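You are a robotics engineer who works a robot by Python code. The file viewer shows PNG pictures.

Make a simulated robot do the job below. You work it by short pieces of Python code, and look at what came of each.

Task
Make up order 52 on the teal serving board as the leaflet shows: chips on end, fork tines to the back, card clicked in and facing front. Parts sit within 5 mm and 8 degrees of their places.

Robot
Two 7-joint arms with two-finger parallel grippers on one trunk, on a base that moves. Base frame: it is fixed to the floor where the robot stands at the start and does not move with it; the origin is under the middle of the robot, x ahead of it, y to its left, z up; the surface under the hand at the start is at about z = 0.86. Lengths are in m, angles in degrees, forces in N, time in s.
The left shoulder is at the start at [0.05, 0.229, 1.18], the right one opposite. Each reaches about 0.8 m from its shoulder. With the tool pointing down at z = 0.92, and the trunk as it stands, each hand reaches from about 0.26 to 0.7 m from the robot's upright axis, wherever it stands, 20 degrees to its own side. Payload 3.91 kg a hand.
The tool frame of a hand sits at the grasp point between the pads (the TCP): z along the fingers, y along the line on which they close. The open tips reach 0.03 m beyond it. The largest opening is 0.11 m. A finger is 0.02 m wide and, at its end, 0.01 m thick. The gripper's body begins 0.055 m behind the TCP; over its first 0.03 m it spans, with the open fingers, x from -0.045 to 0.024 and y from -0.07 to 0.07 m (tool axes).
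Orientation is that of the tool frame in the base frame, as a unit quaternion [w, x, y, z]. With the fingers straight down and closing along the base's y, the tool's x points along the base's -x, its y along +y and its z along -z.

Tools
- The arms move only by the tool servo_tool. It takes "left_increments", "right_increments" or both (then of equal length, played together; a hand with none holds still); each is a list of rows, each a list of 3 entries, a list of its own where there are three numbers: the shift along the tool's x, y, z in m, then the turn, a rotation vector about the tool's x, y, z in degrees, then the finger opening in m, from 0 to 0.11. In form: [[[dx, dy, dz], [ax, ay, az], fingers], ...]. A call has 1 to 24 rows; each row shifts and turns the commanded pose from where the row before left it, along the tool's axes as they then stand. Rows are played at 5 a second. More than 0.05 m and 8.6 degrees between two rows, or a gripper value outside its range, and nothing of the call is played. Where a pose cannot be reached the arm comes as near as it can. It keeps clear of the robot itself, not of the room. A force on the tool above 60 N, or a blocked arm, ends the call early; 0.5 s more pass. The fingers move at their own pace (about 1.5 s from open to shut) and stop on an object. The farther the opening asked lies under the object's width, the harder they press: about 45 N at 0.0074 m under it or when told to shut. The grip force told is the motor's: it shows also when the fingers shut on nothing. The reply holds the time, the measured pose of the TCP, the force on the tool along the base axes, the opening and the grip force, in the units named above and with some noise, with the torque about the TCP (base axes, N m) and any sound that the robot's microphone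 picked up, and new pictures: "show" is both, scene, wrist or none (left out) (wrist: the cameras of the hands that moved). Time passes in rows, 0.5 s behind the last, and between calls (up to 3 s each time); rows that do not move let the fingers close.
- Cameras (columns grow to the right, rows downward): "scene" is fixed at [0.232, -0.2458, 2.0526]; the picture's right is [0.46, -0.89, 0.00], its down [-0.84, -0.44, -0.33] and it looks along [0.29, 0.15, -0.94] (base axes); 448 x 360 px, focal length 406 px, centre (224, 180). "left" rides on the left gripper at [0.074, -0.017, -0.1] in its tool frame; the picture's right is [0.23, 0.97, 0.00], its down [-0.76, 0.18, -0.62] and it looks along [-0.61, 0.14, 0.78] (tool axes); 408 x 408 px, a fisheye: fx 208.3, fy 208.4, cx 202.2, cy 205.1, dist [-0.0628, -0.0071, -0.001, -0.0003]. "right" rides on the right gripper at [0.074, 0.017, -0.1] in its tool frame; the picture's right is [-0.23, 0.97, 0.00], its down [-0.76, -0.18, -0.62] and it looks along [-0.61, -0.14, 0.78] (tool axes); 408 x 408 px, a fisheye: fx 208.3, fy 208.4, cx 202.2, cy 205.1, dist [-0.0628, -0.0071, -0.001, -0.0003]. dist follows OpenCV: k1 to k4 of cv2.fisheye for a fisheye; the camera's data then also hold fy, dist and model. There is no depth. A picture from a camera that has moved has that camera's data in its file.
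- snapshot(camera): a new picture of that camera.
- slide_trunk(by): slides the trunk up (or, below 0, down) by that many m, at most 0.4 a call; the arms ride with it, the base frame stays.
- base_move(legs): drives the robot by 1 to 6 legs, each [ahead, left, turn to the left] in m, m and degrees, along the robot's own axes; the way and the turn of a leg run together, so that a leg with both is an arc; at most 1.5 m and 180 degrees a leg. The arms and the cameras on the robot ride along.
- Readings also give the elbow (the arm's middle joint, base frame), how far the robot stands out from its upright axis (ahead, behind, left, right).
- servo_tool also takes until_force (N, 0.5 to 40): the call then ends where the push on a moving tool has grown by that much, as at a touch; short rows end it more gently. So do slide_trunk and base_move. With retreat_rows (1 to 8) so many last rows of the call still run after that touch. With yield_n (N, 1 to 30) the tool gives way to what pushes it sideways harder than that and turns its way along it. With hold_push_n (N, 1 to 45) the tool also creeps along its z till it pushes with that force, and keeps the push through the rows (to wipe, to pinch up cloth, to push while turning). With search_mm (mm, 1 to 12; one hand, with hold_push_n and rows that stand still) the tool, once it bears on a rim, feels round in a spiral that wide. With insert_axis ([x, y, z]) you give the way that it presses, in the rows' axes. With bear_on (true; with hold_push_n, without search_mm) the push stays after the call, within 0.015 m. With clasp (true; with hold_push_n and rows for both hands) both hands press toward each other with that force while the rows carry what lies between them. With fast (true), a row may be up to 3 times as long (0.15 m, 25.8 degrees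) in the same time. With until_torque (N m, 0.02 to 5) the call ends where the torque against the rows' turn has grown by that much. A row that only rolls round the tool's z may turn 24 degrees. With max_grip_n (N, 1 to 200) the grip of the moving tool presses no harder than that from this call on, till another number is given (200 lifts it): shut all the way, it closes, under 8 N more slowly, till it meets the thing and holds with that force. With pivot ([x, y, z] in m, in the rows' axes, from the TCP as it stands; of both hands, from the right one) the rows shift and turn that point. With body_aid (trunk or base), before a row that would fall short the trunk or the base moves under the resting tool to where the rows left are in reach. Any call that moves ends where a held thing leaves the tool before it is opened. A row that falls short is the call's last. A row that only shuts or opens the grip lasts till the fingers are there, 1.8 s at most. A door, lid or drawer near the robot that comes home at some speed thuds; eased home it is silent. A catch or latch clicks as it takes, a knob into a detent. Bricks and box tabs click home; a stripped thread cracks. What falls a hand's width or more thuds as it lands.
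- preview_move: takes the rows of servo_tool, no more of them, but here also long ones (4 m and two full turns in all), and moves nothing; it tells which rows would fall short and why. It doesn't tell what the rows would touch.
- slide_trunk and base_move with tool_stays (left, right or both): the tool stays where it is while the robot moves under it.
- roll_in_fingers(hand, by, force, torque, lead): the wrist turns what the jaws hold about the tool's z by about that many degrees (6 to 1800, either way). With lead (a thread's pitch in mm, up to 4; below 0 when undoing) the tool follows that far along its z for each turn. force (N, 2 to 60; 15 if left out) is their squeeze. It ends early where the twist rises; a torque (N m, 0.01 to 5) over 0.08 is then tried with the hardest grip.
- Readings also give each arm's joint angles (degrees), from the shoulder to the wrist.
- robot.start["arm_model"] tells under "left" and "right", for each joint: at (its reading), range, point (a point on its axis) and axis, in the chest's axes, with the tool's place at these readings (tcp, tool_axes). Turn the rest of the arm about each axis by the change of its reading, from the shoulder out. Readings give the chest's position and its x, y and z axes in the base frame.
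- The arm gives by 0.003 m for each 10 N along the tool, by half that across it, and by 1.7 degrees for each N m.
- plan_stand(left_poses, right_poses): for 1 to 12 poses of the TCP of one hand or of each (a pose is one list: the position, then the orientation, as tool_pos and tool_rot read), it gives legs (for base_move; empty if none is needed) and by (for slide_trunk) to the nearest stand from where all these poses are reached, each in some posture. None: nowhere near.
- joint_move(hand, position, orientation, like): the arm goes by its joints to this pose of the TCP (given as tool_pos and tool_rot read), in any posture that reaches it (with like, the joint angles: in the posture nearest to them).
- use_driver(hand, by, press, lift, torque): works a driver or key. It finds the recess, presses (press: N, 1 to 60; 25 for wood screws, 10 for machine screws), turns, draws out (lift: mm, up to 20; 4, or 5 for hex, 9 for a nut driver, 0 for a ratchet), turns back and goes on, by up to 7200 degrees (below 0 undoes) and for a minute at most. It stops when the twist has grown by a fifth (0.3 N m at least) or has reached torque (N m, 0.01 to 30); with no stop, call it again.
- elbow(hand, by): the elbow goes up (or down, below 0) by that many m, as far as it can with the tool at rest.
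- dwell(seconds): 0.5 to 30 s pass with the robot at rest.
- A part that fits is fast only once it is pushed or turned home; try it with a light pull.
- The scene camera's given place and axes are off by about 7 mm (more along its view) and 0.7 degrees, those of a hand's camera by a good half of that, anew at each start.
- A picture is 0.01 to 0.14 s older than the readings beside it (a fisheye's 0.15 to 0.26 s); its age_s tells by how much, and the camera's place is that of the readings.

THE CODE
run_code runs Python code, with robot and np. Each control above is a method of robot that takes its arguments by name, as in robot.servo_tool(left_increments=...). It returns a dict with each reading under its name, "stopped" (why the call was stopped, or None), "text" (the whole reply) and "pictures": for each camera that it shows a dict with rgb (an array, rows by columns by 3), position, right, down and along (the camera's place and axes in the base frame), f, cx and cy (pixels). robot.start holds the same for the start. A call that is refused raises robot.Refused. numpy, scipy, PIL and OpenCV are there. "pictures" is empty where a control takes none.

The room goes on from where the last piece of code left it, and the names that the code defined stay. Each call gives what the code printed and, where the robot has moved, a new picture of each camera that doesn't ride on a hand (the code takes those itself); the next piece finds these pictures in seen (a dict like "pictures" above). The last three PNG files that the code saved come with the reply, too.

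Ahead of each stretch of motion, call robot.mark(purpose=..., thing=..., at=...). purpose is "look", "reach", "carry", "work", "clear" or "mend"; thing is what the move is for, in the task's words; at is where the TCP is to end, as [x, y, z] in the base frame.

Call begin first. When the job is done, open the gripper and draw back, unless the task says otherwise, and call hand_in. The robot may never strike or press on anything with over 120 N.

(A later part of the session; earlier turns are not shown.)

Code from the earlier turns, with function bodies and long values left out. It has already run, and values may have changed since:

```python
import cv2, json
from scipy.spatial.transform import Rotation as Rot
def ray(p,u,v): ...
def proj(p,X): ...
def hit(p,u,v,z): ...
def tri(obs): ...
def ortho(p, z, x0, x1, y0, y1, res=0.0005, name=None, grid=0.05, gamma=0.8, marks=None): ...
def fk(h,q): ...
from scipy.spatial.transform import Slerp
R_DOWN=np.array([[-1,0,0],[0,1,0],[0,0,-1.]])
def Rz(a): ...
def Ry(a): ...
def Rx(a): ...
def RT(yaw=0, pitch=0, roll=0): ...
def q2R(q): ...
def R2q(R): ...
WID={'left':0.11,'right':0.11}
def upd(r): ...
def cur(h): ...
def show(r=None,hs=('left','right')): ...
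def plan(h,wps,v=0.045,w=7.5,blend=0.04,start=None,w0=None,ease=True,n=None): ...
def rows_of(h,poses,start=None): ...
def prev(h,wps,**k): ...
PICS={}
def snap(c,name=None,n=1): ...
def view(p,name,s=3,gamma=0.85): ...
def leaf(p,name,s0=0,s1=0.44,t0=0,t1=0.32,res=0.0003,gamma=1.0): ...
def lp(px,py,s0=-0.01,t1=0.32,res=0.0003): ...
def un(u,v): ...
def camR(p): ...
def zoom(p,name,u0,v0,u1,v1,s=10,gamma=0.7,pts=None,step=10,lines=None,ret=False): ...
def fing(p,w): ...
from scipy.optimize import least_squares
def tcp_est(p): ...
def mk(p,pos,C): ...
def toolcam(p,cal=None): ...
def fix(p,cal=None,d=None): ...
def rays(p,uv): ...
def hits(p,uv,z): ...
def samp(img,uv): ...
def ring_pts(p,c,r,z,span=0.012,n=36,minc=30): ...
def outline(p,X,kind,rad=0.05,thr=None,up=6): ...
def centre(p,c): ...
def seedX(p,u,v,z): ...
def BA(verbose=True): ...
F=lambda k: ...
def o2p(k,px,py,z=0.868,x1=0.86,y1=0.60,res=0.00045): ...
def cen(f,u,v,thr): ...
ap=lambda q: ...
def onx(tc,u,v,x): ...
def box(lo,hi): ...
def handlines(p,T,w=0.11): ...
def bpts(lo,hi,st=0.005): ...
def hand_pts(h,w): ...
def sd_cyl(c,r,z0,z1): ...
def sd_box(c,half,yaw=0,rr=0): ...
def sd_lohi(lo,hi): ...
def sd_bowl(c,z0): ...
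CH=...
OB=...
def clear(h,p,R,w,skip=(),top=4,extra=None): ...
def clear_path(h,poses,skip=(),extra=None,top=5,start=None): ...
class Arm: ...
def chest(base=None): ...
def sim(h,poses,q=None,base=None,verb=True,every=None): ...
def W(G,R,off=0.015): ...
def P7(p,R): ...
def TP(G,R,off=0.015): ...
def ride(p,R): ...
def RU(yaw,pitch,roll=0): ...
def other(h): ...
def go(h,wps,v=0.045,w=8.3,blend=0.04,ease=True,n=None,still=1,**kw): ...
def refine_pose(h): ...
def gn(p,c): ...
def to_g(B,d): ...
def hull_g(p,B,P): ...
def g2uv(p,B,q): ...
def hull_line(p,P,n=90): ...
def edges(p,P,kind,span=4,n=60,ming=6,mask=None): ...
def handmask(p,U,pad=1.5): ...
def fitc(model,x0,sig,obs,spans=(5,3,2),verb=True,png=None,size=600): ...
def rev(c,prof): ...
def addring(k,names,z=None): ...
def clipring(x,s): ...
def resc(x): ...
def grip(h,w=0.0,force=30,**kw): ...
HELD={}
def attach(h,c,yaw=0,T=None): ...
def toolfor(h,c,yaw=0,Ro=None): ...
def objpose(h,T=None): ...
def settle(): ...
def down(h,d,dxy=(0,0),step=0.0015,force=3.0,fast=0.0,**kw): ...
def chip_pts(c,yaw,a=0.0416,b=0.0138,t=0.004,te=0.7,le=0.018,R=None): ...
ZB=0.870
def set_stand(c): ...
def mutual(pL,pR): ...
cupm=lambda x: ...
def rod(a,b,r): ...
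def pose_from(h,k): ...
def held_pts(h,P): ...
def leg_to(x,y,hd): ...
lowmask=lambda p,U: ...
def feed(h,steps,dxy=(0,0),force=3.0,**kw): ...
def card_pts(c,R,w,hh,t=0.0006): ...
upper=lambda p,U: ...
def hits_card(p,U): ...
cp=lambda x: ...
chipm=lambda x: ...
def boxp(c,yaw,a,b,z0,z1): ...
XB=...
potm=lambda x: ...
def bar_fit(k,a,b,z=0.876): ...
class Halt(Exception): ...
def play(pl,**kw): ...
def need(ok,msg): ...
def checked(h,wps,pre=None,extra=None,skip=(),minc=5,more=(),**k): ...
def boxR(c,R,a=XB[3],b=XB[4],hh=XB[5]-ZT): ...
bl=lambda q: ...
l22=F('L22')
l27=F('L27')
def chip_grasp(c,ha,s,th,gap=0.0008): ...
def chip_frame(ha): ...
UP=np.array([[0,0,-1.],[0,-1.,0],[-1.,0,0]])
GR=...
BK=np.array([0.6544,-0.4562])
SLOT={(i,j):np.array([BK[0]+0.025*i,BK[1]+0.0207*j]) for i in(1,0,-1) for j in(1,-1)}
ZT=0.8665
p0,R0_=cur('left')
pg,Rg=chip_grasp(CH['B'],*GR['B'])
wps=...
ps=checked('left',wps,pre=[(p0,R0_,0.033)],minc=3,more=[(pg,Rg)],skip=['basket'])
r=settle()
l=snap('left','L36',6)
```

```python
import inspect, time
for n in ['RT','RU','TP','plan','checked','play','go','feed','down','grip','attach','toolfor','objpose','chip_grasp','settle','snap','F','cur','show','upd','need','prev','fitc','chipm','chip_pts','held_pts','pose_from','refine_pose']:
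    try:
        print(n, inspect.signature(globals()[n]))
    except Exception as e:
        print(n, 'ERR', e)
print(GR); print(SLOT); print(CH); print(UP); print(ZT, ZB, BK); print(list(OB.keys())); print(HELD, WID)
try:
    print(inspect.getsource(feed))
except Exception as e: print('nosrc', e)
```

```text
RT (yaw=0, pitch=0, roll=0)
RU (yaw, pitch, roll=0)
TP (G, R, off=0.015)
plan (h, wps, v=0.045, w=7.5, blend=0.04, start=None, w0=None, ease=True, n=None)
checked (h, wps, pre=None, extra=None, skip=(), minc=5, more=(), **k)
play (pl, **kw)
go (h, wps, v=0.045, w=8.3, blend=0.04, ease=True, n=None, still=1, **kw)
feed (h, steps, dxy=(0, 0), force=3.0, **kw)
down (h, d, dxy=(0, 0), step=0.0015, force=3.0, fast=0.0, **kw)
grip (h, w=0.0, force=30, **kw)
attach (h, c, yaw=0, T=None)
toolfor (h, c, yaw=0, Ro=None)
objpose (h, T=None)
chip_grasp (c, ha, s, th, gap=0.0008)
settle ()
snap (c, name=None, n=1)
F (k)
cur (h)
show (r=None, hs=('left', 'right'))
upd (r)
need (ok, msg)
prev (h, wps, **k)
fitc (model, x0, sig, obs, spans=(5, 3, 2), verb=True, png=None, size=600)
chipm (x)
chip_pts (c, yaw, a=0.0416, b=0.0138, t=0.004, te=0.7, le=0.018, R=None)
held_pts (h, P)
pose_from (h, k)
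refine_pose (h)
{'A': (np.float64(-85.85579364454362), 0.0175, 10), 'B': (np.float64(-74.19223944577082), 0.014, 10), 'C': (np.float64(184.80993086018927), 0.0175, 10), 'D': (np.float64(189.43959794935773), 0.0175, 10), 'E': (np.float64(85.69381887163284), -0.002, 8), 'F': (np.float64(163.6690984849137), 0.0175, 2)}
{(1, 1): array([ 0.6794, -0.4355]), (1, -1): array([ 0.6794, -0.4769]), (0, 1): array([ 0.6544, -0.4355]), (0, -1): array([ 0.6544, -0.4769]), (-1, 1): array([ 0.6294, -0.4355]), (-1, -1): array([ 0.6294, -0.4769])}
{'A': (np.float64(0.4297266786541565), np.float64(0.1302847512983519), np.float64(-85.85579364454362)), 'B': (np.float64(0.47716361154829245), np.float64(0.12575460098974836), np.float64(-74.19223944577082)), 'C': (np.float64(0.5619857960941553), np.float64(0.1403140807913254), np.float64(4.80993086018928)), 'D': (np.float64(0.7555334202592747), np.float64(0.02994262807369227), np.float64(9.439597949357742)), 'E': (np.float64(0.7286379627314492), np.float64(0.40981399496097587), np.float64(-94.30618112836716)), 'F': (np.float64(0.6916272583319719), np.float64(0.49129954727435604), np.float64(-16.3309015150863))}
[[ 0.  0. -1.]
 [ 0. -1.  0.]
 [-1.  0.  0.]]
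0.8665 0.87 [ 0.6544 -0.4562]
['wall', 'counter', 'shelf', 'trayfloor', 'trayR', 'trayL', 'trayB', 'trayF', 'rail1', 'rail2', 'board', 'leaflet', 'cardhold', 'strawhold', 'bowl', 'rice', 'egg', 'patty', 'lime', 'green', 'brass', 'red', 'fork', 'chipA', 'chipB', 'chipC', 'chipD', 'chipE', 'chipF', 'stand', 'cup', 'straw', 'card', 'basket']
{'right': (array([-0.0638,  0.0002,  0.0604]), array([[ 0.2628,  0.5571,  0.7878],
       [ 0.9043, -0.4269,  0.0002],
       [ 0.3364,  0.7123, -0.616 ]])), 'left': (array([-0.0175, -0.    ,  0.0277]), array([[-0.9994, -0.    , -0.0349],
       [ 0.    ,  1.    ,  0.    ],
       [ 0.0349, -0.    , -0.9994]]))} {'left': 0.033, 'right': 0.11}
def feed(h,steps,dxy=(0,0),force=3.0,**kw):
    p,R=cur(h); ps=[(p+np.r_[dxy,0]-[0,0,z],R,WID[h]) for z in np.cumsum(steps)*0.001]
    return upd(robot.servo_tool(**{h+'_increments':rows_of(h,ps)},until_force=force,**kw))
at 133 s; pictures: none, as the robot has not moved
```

```python
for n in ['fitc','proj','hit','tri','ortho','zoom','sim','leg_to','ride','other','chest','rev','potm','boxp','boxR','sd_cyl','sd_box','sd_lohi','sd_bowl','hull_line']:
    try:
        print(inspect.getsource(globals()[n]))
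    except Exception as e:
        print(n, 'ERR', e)
from PIL import Image
Image.fromarray(PICS['L36']['rgb']).resize((816,816),Image.BICUBIC).save('a.png')
```

```text
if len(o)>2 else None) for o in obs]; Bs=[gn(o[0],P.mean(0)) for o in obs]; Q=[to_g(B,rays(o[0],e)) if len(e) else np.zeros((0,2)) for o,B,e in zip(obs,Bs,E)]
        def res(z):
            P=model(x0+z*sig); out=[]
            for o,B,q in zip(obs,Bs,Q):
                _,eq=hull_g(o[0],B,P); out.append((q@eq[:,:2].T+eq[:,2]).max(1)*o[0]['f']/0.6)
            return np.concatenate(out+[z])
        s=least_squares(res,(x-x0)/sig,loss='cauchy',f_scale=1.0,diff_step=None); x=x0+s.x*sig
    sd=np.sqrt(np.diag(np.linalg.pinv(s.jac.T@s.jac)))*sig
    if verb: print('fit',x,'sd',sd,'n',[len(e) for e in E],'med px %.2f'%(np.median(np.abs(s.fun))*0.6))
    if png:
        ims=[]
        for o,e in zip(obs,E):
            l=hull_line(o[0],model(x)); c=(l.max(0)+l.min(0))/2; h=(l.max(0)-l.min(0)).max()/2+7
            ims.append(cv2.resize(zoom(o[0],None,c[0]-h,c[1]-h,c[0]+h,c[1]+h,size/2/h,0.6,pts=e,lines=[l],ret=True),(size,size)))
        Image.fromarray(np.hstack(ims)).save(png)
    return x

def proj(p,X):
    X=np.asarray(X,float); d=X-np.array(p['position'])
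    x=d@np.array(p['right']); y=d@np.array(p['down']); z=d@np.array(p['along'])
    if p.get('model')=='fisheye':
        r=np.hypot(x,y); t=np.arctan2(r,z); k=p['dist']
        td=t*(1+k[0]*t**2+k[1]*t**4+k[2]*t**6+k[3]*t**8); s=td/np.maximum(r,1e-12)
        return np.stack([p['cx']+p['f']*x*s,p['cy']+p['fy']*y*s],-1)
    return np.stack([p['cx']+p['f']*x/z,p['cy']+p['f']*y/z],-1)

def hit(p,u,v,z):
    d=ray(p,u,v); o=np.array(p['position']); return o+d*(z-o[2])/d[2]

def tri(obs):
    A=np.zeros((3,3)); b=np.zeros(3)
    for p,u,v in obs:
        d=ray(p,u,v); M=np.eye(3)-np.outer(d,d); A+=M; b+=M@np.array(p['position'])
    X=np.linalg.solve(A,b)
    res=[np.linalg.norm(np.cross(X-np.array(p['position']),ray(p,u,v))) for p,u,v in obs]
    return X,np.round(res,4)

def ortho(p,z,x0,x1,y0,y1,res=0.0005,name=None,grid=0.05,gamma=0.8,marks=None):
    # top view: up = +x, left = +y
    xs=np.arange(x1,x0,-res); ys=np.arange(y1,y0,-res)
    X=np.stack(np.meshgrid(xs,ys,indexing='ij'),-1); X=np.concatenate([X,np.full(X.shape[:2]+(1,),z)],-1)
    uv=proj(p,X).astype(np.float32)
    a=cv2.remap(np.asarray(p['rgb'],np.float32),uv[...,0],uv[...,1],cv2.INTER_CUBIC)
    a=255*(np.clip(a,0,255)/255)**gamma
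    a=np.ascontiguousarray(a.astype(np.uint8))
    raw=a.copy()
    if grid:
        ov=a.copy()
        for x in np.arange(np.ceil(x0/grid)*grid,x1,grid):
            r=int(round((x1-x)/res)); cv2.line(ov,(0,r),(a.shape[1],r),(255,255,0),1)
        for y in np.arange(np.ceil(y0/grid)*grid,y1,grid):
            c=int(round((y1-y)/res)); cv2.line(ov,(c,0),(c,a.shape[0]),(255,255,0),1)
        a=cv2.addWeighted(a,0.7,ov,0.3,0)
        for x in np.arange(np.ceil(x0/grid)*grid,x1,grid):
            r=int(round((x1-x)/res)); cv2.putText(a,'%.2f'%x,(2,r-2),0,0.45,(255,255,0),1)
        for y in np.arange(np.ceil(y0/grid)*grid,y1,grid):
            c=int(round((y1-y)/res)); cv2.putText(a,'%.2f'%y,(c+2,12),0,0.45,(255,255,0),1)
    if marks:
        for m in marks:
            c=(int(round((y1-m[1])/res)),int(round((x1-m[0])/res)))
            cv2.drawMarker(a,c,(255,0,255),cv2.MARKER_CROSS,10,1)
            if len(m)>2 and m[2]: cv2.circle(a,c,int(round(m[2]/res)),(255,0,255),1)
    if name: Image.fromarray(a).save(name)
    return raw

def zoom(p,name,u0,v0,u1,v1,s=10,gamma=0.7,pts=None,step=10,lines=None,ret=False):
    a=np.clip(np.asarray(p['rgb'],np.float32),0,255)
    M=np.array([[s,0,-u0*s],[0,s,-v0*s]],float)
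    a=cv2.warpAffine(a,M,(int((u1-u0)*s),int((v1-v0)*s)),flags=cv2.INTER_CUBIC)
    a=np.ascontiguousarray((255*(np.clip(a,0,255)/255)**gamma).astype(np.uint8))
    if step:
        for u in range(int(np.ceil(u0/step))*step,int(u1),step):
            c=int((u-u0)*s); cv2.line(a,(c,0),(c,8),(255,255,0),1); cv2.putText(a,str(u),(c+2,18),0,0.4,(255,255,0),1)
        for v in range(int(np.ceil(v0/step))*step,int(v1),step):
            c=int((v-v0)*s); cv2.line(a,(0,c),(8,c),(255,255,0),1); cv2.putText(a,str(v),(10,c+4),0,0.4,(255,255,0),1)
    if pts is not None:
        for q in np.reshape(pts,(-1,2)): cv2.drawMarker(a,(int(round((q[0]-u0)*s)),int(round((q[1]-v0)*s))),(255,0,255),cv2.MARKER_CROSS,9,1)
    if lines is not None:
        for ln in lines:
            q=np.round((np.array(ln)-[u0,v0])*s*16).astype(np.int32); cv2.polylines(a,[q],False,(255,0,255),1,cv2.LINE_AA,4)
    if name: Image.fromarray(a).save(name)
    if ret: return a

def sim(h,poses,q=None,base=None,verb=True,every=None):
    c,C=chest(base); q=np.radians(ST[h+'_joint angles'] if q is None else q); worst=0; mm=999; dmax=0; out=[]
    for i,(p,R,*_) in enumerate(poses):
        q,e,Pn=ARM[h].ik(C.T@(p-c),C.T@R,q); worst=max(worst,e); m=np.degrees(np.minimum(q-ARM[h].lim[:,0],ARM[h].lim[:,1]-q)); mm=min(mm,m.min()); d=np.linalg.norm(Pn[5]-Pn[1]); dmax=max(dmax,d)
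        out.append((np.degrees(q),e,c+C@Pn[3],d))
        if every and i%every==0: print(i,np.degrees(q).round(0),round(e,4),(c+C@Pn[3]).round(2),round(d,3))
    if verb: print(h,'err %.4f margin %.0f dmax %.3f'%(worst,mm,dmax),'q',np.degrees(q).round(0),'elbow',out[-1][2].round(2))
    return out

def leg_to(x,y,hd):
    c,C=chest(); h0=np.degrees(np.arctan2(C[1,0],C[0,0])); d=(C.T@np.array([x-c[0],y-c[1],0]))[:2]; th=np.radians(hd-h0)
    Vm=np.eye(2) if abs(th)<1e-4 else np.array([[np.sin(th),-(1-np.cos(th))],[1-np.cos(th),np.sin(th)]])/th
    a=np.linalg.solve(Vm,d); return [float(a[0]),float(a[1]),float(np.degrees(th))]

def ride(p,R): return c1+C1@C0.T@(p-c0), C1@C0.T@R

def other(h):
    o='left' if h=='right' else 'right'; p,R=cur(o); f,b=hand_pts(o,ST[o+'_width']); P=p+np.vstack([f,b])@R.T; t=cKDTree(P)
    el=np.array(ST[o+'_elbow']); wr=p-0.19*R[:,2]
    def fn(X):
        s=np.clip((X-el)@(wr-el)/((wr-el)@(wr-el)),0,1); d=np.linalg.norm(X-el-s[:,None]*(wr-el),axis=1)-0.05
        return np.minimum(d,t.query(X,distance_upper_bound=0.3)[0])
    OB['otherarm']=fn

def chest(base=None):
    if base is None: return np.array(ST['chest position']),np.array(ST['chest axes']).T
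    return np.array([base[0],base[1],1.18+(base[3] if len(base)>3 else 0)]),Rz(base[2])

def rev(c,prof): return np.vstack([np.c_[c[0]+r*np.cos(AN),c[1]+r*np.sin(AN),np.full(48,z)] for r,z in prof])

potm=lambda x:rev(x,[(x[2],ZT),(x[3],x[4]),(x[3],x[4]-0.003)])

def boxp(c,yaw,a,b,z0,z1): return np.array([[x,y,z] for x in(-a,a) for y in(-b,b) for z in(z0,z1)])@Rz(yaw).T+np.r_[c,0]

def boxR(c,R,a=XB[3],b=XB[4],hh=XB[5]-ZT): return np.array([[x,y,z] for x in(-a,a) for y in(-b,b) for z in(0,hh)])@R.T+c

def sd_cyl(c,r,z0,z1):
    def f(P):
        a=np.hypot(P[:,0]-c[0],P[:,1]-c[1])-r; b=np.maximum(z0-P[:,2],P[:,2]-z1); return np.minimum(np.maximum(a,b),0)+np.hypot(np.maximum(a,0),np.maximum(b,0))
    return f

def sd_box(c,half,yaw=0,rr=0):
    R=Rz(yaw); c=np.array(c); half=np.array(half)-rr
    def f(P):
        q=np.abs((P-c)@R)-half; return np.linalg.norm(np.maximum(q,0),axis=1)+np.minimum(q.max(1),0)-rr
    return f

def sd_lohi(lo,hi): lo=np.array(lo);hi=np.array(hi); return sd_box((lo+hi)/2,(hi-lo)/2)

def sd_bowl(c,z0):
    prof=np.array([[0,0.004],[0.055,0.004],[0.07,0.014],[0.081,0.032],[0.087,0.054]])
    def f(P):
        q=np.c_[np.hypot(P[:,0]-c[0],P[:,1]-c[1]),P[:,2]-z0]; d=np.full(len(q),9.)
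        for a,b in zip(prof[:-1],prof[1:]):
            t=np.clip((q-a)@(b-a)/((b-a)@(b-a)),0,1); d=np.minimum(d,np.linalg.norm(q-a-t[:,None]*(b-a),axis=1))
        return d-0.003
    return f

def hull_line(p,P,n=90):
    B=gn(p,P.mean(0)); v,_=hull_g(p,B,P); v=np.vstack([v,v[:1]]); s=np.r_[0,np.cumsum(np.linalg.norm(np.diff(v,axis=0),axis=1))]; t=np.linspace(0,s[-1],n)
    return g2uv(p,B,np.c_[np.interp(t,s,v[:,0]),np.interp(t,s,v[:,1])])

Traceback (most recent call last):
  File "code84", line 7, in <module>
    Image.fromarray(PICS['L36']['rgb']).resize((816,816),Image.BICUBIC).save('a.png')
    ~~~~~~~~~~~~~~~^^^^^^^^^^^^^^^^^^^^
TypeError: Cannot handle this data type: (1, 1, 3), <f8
at 133 s; pictures: none, as the robot has not moved
```

```python
def im(k,name,s=2,gamma=0.8):
    p=PICS[k] if isinstance(k,str) else k
    a=(255*(np.clip(np.asarray(p['rgb'],float),0,255)/255)**gamma).astype(np.uint8)
    Image.fromarray(a).resize((a.shape[1]*s,a.shape[0]*s),Image.BICUBIC).save(name)
im('L36','a.png')
p=F('L36')
xB=fitc(chipm,np.array([CH['B'][0],CH['B'][1],0.871,CH['B'][2]]),np.array([0.003,0.003,0.0007,3]),[(p,'or')],png='b.png')
xA=fitc(chipm,np.array([CH['A'][0],CH['A'][1],0.871,CH['A'][2]]),np.array([0.003,0.003,0.0007,3]),[(p,'or')],png='c.png')
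print(chip_grasp(CH['B'],*GR['B'])); print(p['T']); show()
```

```text
fit [  0.4761   0.127    0.8728 -74.1836] sd [0.0002 0.0004 0.0007 0.2829] n [60] med px 0.32
fit [  0.4292   0.1311   0.873  -85.8101] sd [0.0001 0.0003 0.0006 0.2639] n [58] med px 0.28
(array([0.472 , 0.144 , 0.8985]), array([[-0.2683,  0.9622,  0.0473],
       [ 0.9476,  0.2724, -0.1671],
       [-0.1736,  0.    , -0.9848]]))
(array([0.4718, 0.1438, 0.93  ]), array([[-0.2661,  0.9629,  0.0447],
       [ 0.9492,  0.2698, -0.1622],
       [-0.1682, -0.0007, -0.9857]]))
t 132.7 stopped None base [0.1381, -0.1842, -30.1] chest [0.1335, -0.186, 1.1804]
  left [0.4714 0.1443 0.9299] z [ 0.044 -0.163 -0.986] y [ 0.963  0.27  -0.002] w 0.0331 g 0.0 F [-0.2, 0.7, 0.2] T [0.03, 0.02, 0.03] 
    q [85.1, 142.1, -104.5, 136.9, 87.6, -69.0, -51.1] elb [0.1945, 0.2819, 1.1995]
  right [ 0.328  -0.734   1.0712] z [ 0.672  0.466 -0.576] y [ 0.569 -0.822 -0.002] w 0.1097 g 0.0 F [-0.1, 0.0, 0.6] T [-0.03, -0.01, -0.02] 
    q [31.7, 87.4, -29.9, 96.3, -42.7, 65.2, -67.8] elb [-0.0689, -0.6891, 1.1698]
at 133 s; pictures: a.png, b.png, c.png
```

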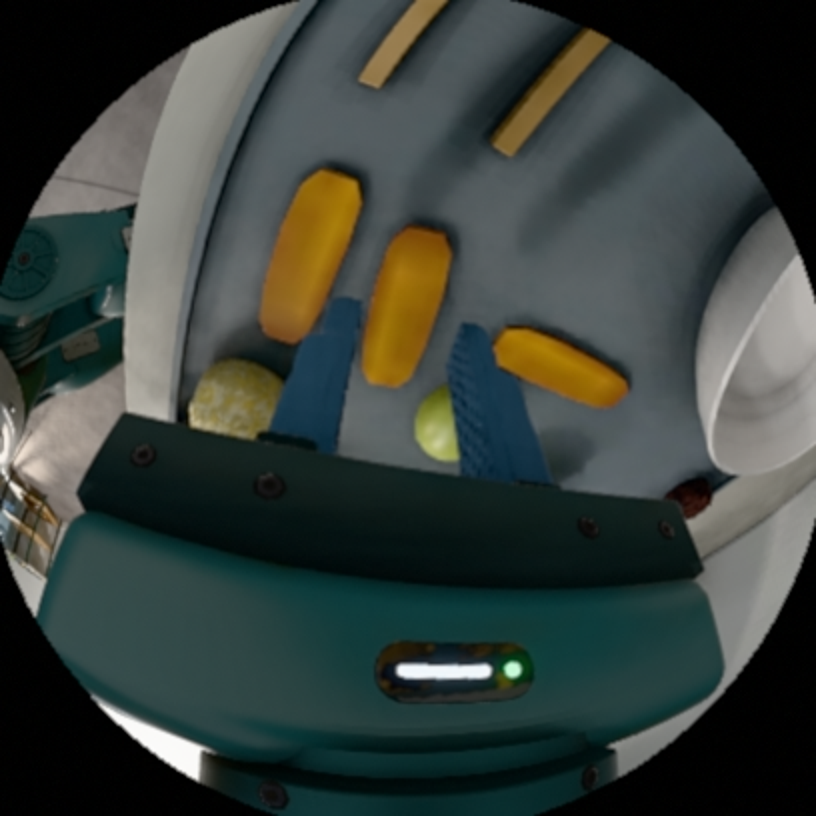

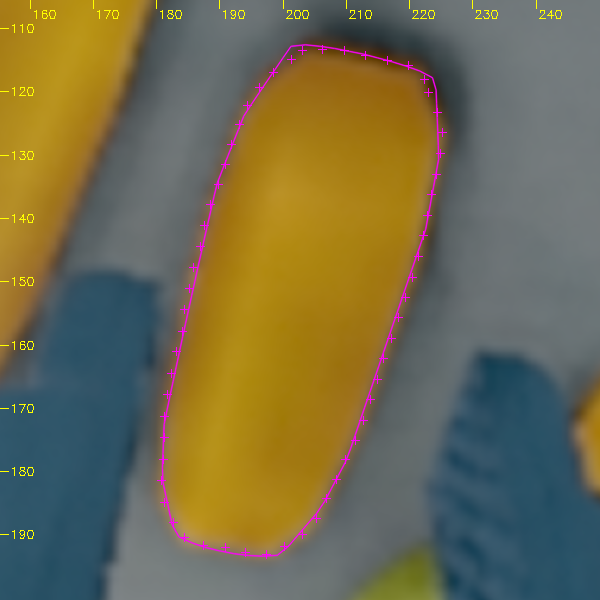

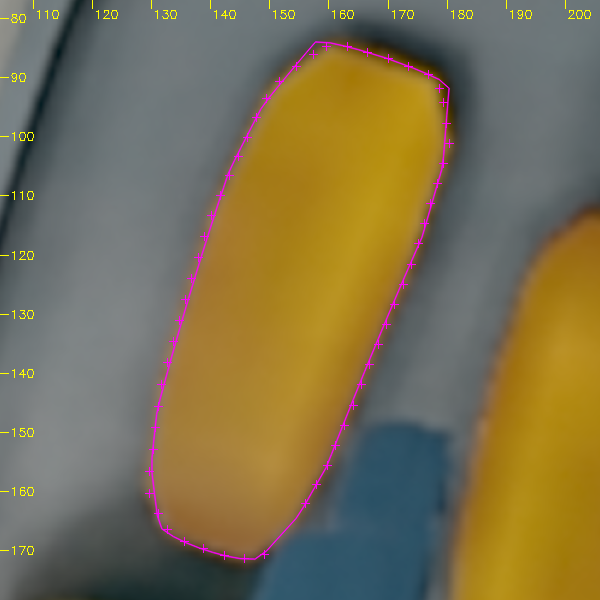

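```python
CH['B']=(0.4766,0.1264,-74.2); CH['A']=(0.4295,0.1307,-85.8)
g,Rg=chip_grasp(CH['B'],*GR['B']); pose_from('left','L36'); p0,R0=cur('left'); print(g,p0)
robot.mark(purpose='reach',thing='chip 1',at=[float(x) for x in g])
r=feed('left',[4,9,14,19,23,26,28,29,30,31,32,33,34]and np.diff([0,4,9,14,19,23,26,28,29,30,31,32,33,34]),dxy=(g-p0)[:2],force=2.0)
show(r,('left',))
snap('left','L37'); im('L37','a.png')
```

```text
[0.4714 0.1446 0.8985] [0.4718 0.1438 0.93  ]
t 135.6 stopped stopped in row 12 (left hand): the force on the tool changed by as much as was asked; the commanded pose now lies on the row's line, as far along as the tool got base [0.1381, -0.1842, -30.1] chest [0.1333, -0.1854, 1.1838]
  left [0.47   0.145  0.8983] z [ 0.044 -0.163 -0.986] y [ 0.963  0.27  -0.002] w 0.0331 g 0.1 F [-0.6, -0.1, -0.2] T [-0.01, 0.01, 0.01] 
    q [79.0, 138.0, -110.3, 134.8, 83.8, -58.2, -49.7] elb [0.218, 0.2888, 1.2196]
   left joints allow a turn about the tool's z of [120.0, -220.0]
   stopped in row 12 (left hand) the force on the tool changed by as much as was asked; the commanded pose now lies on the row's line, as far along as the tool got
at 136 s; pictures: scene, a.png
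```

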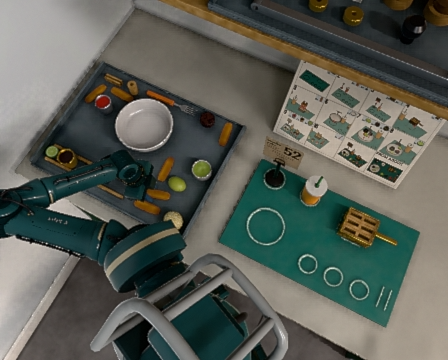

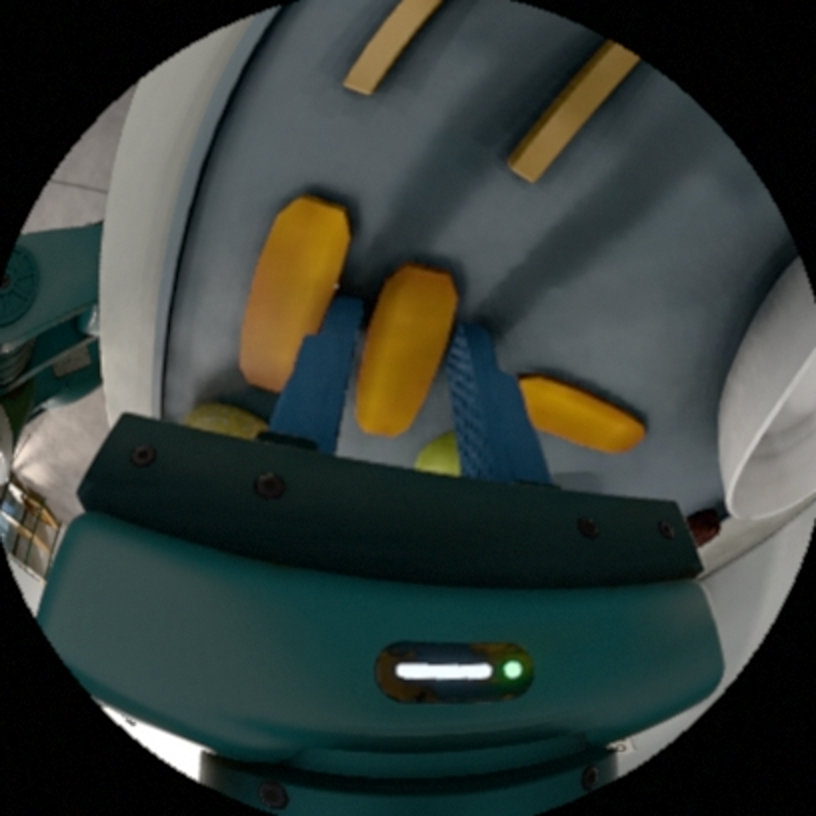

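```python
r=grip('left',0.0,12); settle(); show(r,('left',))
snap('left','L38',3); p=F('L38'); print(p['T'])
xB=fitc(chipm,np.array([CH['B'][0],CH['B'][1],0.871,CH['B'][2]]),np.array([0.003,0.003,0.0007,3]),[(p,'or')],png='b.png')
im('L38','a.png')
t,R=p['T']; print(R.T@(xB[:3]-t))
```

```text
t 136.8 stopped None base [0.1381, -0.1842, -30.1] chest [0.1333, -0.1854, 1.1838]
  left [0.4699 0.145  0.8983] z [ 0.044 -0.163 -0.986] y [ 0.963  0.27  -0.002] w 0.0271 g 11.5 F [0.1, -1.0, 0.2] T [-0.01, -0.01, 0.04] 
    q [79.0, 138.0, -110.4, 134.8, 83.8, -58.2, -49.7] elb [0.218, 0.2888, 1.2196]
   left_mean force [-0.02, -0.18, 0.03]
   right_mean force [0.18, -0.1, 0.3]
   left joints allow a turn about the tool's z of [120.0, -220.0]
(array([0.4709, 0.145 , 0.8991]), array([[-0.2663,  0.9629,  0.0443],
       [ 0.9492,  0.27  , -0.1615],
       [-0.1675, -0.001 , -0.9859]]))
fit [  0.4757   0.1275   0.8711 -73.9393] sd [0.0003 0.0003 0.0005 0.3532] n [33] med px 0.25
[-0.0132 -0.      0.0306]
at 137 s; pictures: scene, b.png, a.png
```

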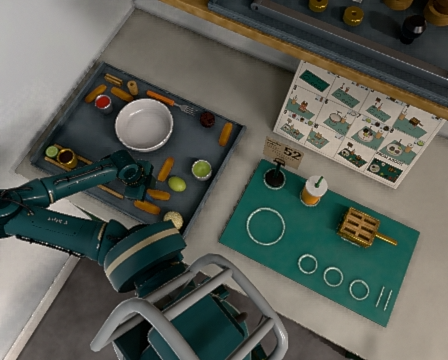

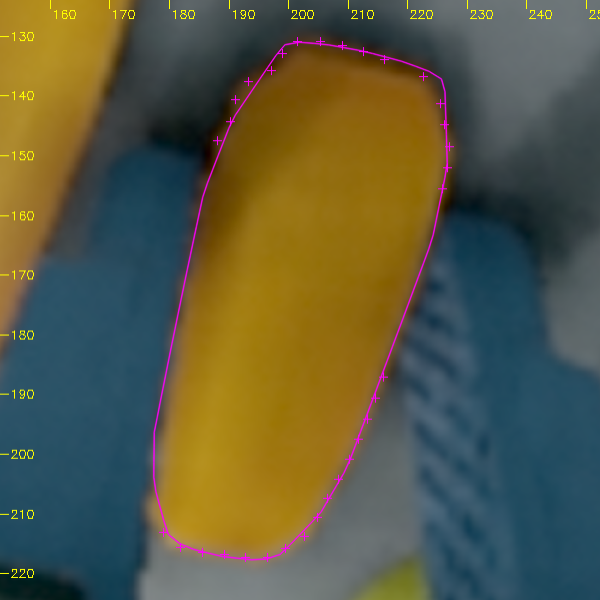

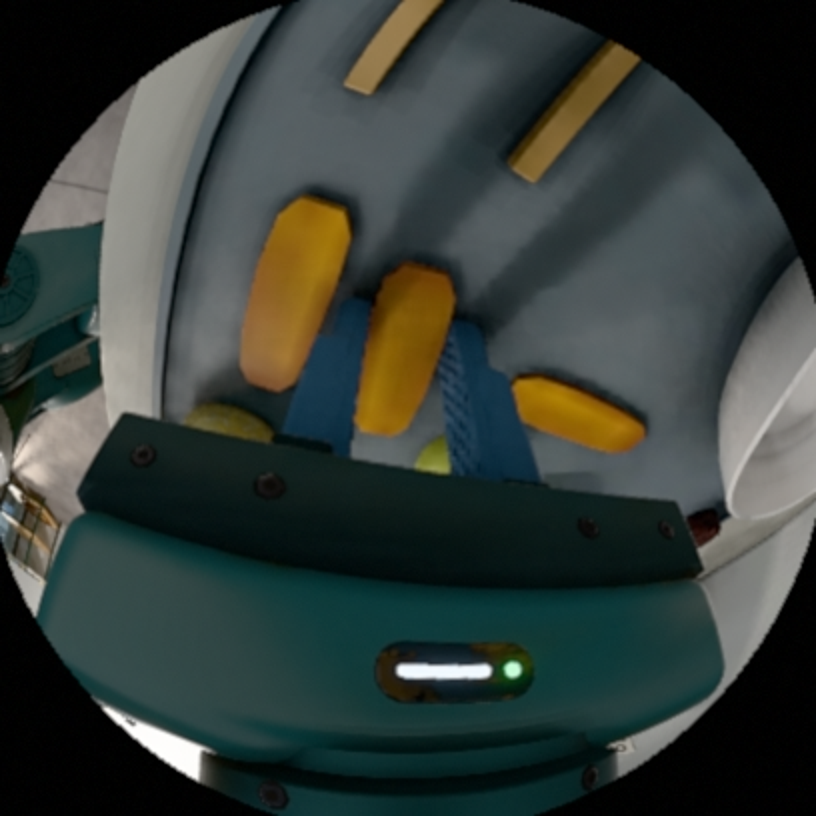

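```python
pose_from('left','L38')
attach('left',xB[:3],xB[3]); print(HELD['left'])
OB.pop('chipB',None); other('left')
CP=chip_pts(np.zeros(3),0,0.0413,0.0135,0.004,0.65,0.021)
def chip_path(slot,zc=0.975,lift=0.05,mid=((0.565,-0.02,1.02),(0.565,-0.30,1.03)),fr=(0.35,0.85),sign=-1):
    p0,R0=cur('left'); pe,Re=toolfor('left',(*SLOT[slot],zc),Ro=UP)
    sl=Slerp([0,1],Rot.from_matrix([R0,Re]))
    wps=[(p0+[0,0,lift],R0)]+[(m,sl(f).as_matrix()) for m,f in zip(mid,fr)]+[(pe+[0,0,0.02],Re),(pe,Re)]
    return wps
wps=chip_path((1,1))
print(wps[-1]); print(np.degrees(Rot.from_matrix(cur('left')[1].T@wps[-1][1]).magnitude()))
ps=plan('left',wps,w=8.3); print(len(ps))
print(clear_path('left',ps[1:],extra=held_pts('left',CP),start=ps[0][:2],top=8))
o=sim('left',ps,every=2); prev('left',wps,w=8.3)
```

```text
(array([-0.0132, -0.    ,  0.0306]), array([[-0.9859,  0.0067, -0.1675],
       [ 0.0069,  1.    , -0.001 ],
       [ 0.1675, -0.0021, -0.9859]]))
(array([ 0.6514, -0.4357,  0.9932]), array([[ 0.1675,  0.001 ,  0.9859],
       [-0.0067, -1.    ,  0.0021],
       [ 0.9859, -0.0069, -0.1675]]))
129.6672355670056
21
[(16.2, 'x:basket', 19), (26.0, 'x:egg', 0), (32.6, 'x:trayfloor', 0), (33.6, 'f:trayfloor', 0), (33.7, 'x:chipA', 0), (35.4, 'f:chipA', 0), (40.6, 'x:counter', 0), (41.6, 'f:counter', 0)]
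0 [  76.  140. -104.  136.   89.  -60.  -51.] 0.0001 [0.21 0.28 1.23] 0.265
2 [ 70. 135. -89. 144.  85. -64. -40.] 0.0062 [0.24 0.29 1.25] 0.227
4 [ 65. 119. -74. 144.  74. -75. -24.] 0.0525 [0.33 0.29 1.24] 0.227
6 [ 56.  95. -57. 144.  67. -97. -17.] 0.0467 [0.44 0.26 1.2 ] 0.227
8 [  88.   70.  -91.  144.   60. -114.  -11.] 0.03 [0.54 0.17 1.18] 0.227
10 [ 111.   43. -119.  143.   64. -110.    0.] 0.0001 [0.59 0.05 1.26] 0.233
12 [ 115.   21. -125.  134.   67. -108.   -0.] 0.0001 [ 0.58 -0.06  1.3 ] 0.276
14 [ 118.    3. -130.  123.   67. -106.   -8.] 0.0 [ 0.54 -0.15  1.32] 0.326
16 [ 116.   -6. -134.  109.   61. -102.  -21.] 0.0 [ 0.51 -0.19  1.3 ] 0.386
18 [ 107.   -9. -136.   89.   49.  -97.  -39.] 0.0002 [ 0.51 -0.22  1.26] 0.462
20 [  99.   -8. -132.   83.   39.  -99.  -46.] 0.0001 [ 0.53 -0.21  1.22] 0.485
left err 0.0545 margin 0 dmax 0.485 q [  99.   -8. -132.   83.   39.  -99.  -46.] elbow [ 0.53 -0.21  1.22]
21 rows; left hand would fall short: row 3, 4, 5, 6, 7, 8, 9, 10, 11, 12 (row 3: joint 4 at its end (1 is at the shoulder); short by 0.006 m and 1.0 degrees; another posture of the arm reaches the last pose; with body_aid the robot looks for a place from which the rows are in reach)
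at 137 s; pictures: scene
```

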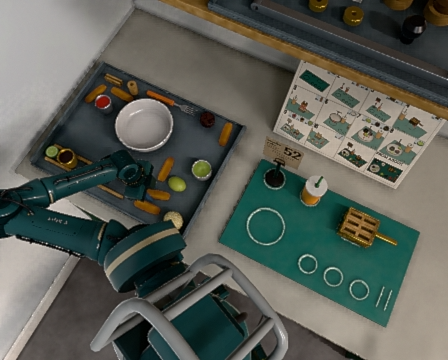

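```python
from scipy.interpolate import BSpline
def ypr(R,near=None):
    e=Rot.from_matrix(R@R_DOWN.T).as_euler('ZYX',degrees=True); e=np.array([e[0],-e[1],e[2]])
    if near is not None: e[0]+=360*np.round((near-e[0])/360)
    return e
def RTs(E): return Rot.from_euler('ZYX',E*[1,-1,1],degrees=True).as_matrix()@R_DOWN
def shoulder(h,base=None):
    c,C=chest(base); return c+C@np.array([0.05,0.229 if h=='left' else -0.229,0])
def thin(P,d):
    _,i=np.unique(np.round(P/d).astype(int),axis=0,return_index=True); return P[i]
def route(h,end,yaw=None,start=None,out=(0,0,0.04),inn=(0,0,0.04),extra=None,margin=0.025,w=None,base=None,skip=(),nc=3,v=0.047,wr=8.3,dmin=0.26,dmax=0.575,init=None,zmax=1.25,W=None,verb=True,ease=True):
    p0,R0=start if start is not None else cur(h); p1,R1=end[:2]; e0=ypr(R0); e1=ypr(R1,e0[0] if yaw is None else e0[0]+yaw)
    w=WID[h] if w is None else w; f,b=hand_pts(h,max(w,WID[h]) if W is None else W); HP=np.vstack([thin(f,0.007),thin(b,0.018)]+([thin(extra,0.008)] if extra is not None else []))
    A=np.r_[p0,e0];B=np.r_[p1,e1]; A1=A+np.r_[out,0,0,0]; B1=B+np.r_[inn,0,0,0]; n=nc+4
    kn=np.r_[[0]*4,np.linspace(0,1,n-2)[1:-1],[1]*4]; sc=np.array([v]*3+[wr]*3); sh=shoulder(h,base)
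    def basis(t): return BSpline.design_matrix(t,kn,3).toarray()
    Bm=basis(np.linspace(0,1,34))
    C0=np.array([A1+(B1-A1)*(i+1)/(nc+1) for i in range(nc)])
    if init is not None: C0[:,:3]=init
    ctrl=lambda z:np.vstack([A,A1,z.reshape(nc,6)*sc,B1,B])
    obs=[f_ for k,f_ in OB.items() if k not in skip]
    def pts(X): R=RTs(X[:,3:]); return R,(X[:,None,:3]+np.einsum('nij,mj->nmi',R,HP))
    def clr(Pw,ob): 
        Q=Pw.reshape(-1,3); return np.array([f_(Q).reshape(len(Pw),-1).min(1) for f_ in ob])
    _,Pw=pts(np.array([A,B])); ce=clr(Pw,obs)
    def res(z,ob,ce):
        X=Bm@ctrl(z); R,Pw=pts(X); d=np.linalg.norm(X[:,:3]-0.19*R[:,:,2]-sh,axis=1)
        da=np.linalg.norm(X[:,:3]-p0,axis=1); db=np.linalg.norm(X[:,:3]-p1,axis=1)
        m=np.minimum(margin,np.minimum(ce[:,:1]+0.3*da,ce[:,1:]+0.3*db))
        D=np.diff(X/sc,axis=0)
        return np.r_[D.ravel(),(0.6*D[:,:3]).ravel(),2*np.diff(D,axis=0).ravel(),300*np.maximum(0,min(dmin,d[0],d[-1])-d),300*np.maximum(0,d-max(dmax,d[0],d[-1])),(400*np.maximum(0,m-clr(Pw,ob))).ravel(),100*np.maximum(0,X[:,2]-zmax),0.02*X[:,5]]
    z=(C0/sc).ravel()
    for it in range(2):
        _,Pw=pts(Bm@ctrl(z)); near=clr(Pw,obs).min(1)<0.07
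        z=least_squares(res,z,args=([o for o,k in zip(obs,near) if k],ce[near]),max_nfev=15,diff_step=1e-4,x_scale=1.0).x
    X=basis(np.linspace(0,1,400))@ctrl(z); R=Rot.from_matrix(RTs(X[:,3:]))
    s=np.r_[0,np.cumsum(np.maximum(np.linalg.norm(np.diff(X[:,:3],axis=0),axis=1)/v,np.degrees((R[:-1].inv()*R[1:]).magnitude())/wr))]
    sp0=[0.35,0.65] if ease else []; sp1=[0.7,0.45,0.2] if ease else []
    N=max(0,int(np.ceil(s[-1]-sum(sp0)-sum(sp1)))); sp=np.r_[sp0,np.ones(N),sp1]; ts=np.cumsum(sp)/sp.sum()*s[-1]
    Y=np.array([np.interp(ts,s,X[:,k]) for k in range(6)]).T; ps=[(y[:3],Rm,w) for y,Rm in zip(Y,RTs(Y[:,3:]))]
    if verb:
        print(len(ps),'rows',clear_path(h,ps,extra=extra,skip=skip,start=(p0,R0),top=7))
    return ps
def prevp(h,ps):
    if len(ps)>24: ps=[ps[i] for i in np.unique(np.round(np.linspace(0,len(ps)-1,24)).astype(int))]
    r=robot.preview_move(**{h+'_increments':rows_of(h,ps)}); print(r['text']); return 'every row' in r['text']
def listp(ps,e=2):
    for i,(p,R,w) in enumerate(ps):
        if i%e==0 or i==len(ps)-1: print(i,p.round(3),ypr(R).round(0),w)
print(shoulder('left'))
t0=time.time(); end=toolfor('left',(*SLOT[(1,1)],0.975),Ro=UP)
ps=route('left',end,yaw=-106,extra=held_pts('left',CP),inn=(0,0,0.03)); print(time.time()-t0); listp(ps); sim('left',ps,every=2); prevp('left',ps)
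```

```text
[ 0.2911 -0.0121  1.1838]
22 rows [(6.2, 'x:trayfloor', 0), (6.9, 'f:trayfloor', 0), (14.2, 'x:counter', 0), (14.9, 'f:counter', 0), (15.0, 'x:chipA', 0), (16.2, 'x:basket', 21), (17.1, 'x:egg', 0)]
11.253389120101929
0 [0.471 0.143 0.915] [-75.  10.  -1.] 0.0
2 [0.479 0.114 0.942] [-86.   7.  -6.] 0.0
4 [0.497 0.067 0.952] [-99.   2. -11.] 0.0
6 [0.529 0.003 0.962] [-112.   -7.  -11.] 0.0
8 [ 0.561 -0.064  0.972] [-122.  -18.   -7.] 0.0
10 [ 0.582 -0.13   0.981] [-131.  -29.   -3.] 0.0
12 [ 0.589 -0.195  0.989] [-142.  -40.   -2.] 0.0
14 [ 0.592 -0.261  0.998] [-153.  -51.   -2.] 0.0
16 [ 0.606 -0.328  1.007] [-165.  -62.   -2.] 0.0
18 [ 0.632 -0.395  1.013] [-176.  -73.   -2.] 0.0
20 [ 0.65  -0.433  1.001] [178. -80.  -2.] 0.0
21 [ 0.651 -0.436  0.993] [178. -80.  -2.] 0.0
0 [  76.  138. -106.  136.   88.  -60.  -51.] 0.0001 [0.22 0.29 1.23] 0.268
2 [ 72. 130. -95. 137.  95. -69. -53.] 0.0 [0.26 0.29 1.24] 0.262
4 [ 68. 114. -85. 137.  94. -80. -47.] 0.0 [0.35 0.29 1.22] 0.26
6 [ 67.  91. -76. 136.  88. -96. -36.] 0.0 [0.46 0.25 1.18] 0.265
8 [  72.   70.  -78.  132.   79. -110.  -30.] 0.0001 [0.54 0.17 1.15] 0.284
10 [  85.   53.  -92.  127.   73. -114.  -28.] 0.0002 [0.58 0.09 1.16] 0.31
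12 [  97.   35. -108.  121.   72. -112.  -27.] 0.0002 [ 0.6  -0.    1.21] 0.337
14 [ 105.   17. -119.  113.   71. -108.  -29.] 0.0001 [ 0.58 -0.09  1.25] 0.37
16 [ 109.    4. -126.  104.   65. -104.  -35.] 0.0 [ 0.55 -0.16  1.27] 0.408
18 [ 107.   -5. -131.   93.   53. -101.  -42.] 0.0 [ 0.53 -0.2   1.26] 0.45
20 [ 100.   -7. -132.   84.   40.  -99.  -46.] 0.0001 [ 0.53 -0.21  1.22] 0.48
left err 0.0002 margin 1 dmax 0.485 q [  97.   -6. -130.   83.   36. -100.  -48.] elbow [ 0.53 -0.21  1.21]
every row is in reach
at 137 s; pictures: scene
```

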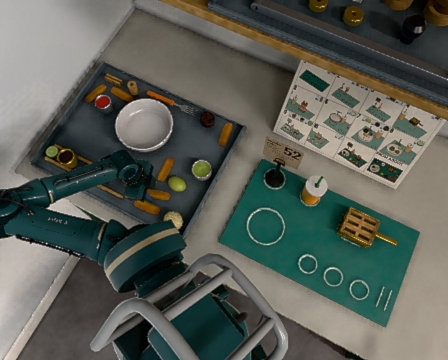

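```python
robot.mark(purpose='carry',thing='chip 1',at=[float(x) for x in toolfor('left',(*SLOT[(1,1)],0.918),Ro=UP)[0]])
r=play({'left':ps}); settle(); show(r,('left',))
snap('left','L39',3); snap('right','R39',3); snap('scene','S39',3); im('L39','a.png'); im('R39','b.png')
print(end[0],F('L39')['T'][0])
```

```text
t 142.2 stopped None base [0.1381, -0.1842, -30.1] chest [0.1334, -0.1854, 1.1837]
  left [ 0.6523 -0.4348  0.9962] z [ 0.987  0.002 -0.159] y [ 0.001 -1.    -0.002] w 0.0271 g 11.1 F [0.4, -1.1, -0.3] T [0.0, 0.0, 0.01] 
    q [99.4, -8.3, -133.0, 82.7, 39.7, -98.5, -45.3] elb [0.5245, -0.2134, 1.2207]
   left joints allow a turn about the tool's z of [130.0, -280.0]
[ 0.6514 -0.4357  0.9932] [ 0.6525 -0.4353  0.9957]
at 142 s; pictures: scene, a.png, b.png
```

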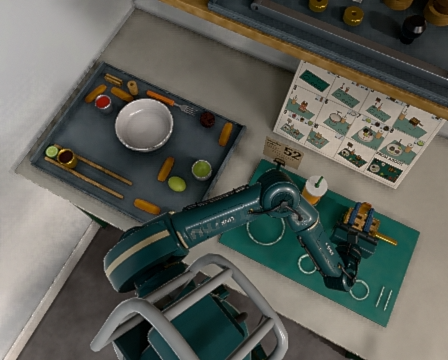

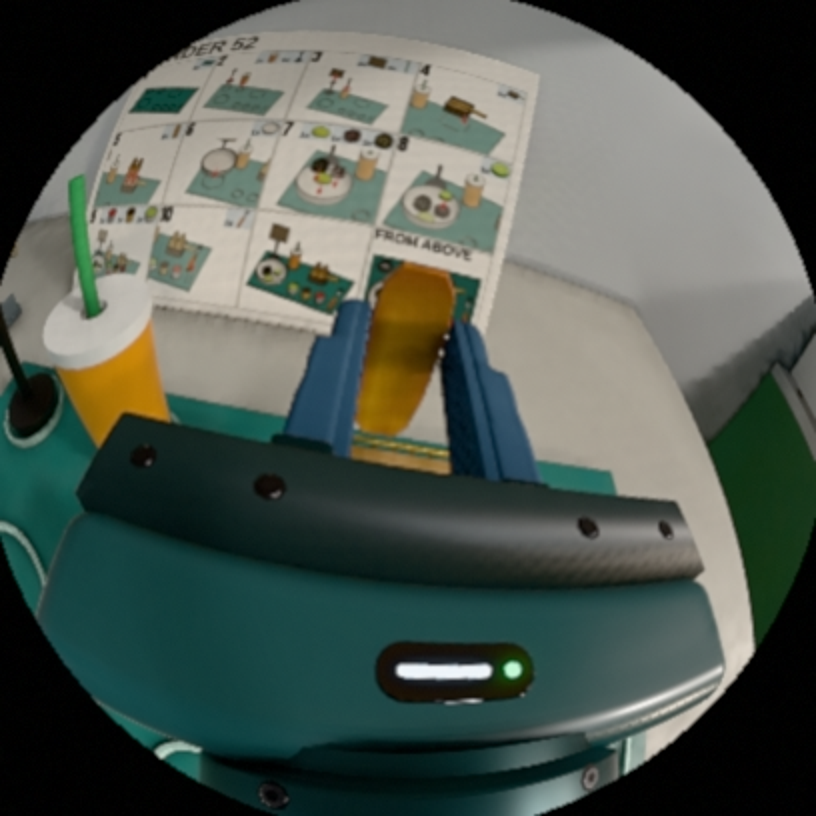

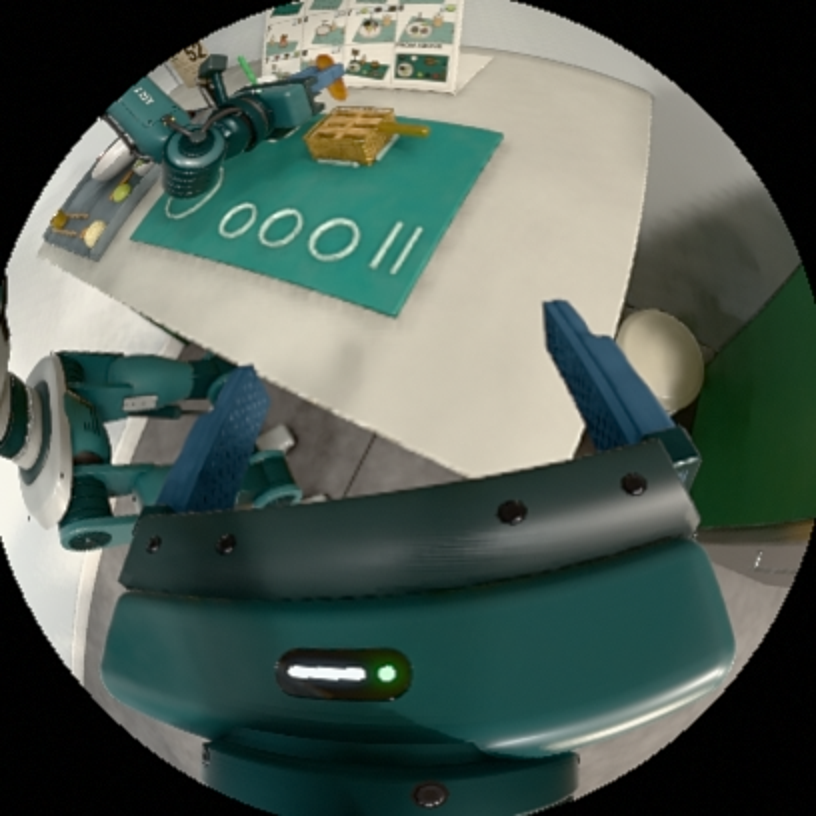

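```python
def rect(c,a,b,z,n=8):
    k=[(-a,-b),(a,-b),(a,b),(-a,b),(-a,-b)]; return np.array([[c[0]+x0+(x1-x0)*t,c[1]+y0+(y1-y0)*t,z] for (x0,y0),(x1,y1) in zip(k[:-1],k[1:]) for t in np.linspace(0,1,n)])
def slotview(k,name=None,half=None,size=700,chip=None,lines=True):
    p=F(k); L=[proj(p,rect(c,0.00525,0.01675,0.911)) for c in SLOT.values()]+[proj(p,rect(BK,XB[3] if XB[3]<XB[4] else XB[4],max(XB[3],XB[4]),0.9175))]
    if chip is not None: L.append(hull_line(p,chip))
    A=np.vstack(L); c=(A.max(0)+A.min(0))/2; h=half or (A.max(0)-A.min(0)).max()/2+8
    a=cv2.resize(zoom(p,None,c[0]-h,c[1]-h,c[0]+h,c[1]+h,size/2/h,0.7,lines=L,ret=True),(size,size))
    b=cv2.resize(zoom(p,None,c[0]-h,c[1]-h,c[0]+h,c[1]+h,size/2/h,0.7,ret=True),(size,size))
    Image.fromarray(np.hstack([a,b])).save(name)
print(XB)
c,Q=objpose('left',F('L39')['T']); print(c,Q.round(3)); chip=CP@Q.T+c
slotview('L39','a.png',chip=chip); slotview('R39','b.png',chip=chip); slotview('S39','c.png',chip=chip)
```

```text
[0.5393 0.418  0.245  0.04   0.0452 0.9128]
[ 0.6807 -0.4351  0.9779] [[ 0.011  0.002 -1.   ]
 [-0.004 -1.    -0.002]
 [-1.     0.004 -0.011]]
at 142 s; pictures: a.png, b.png, c.png
```

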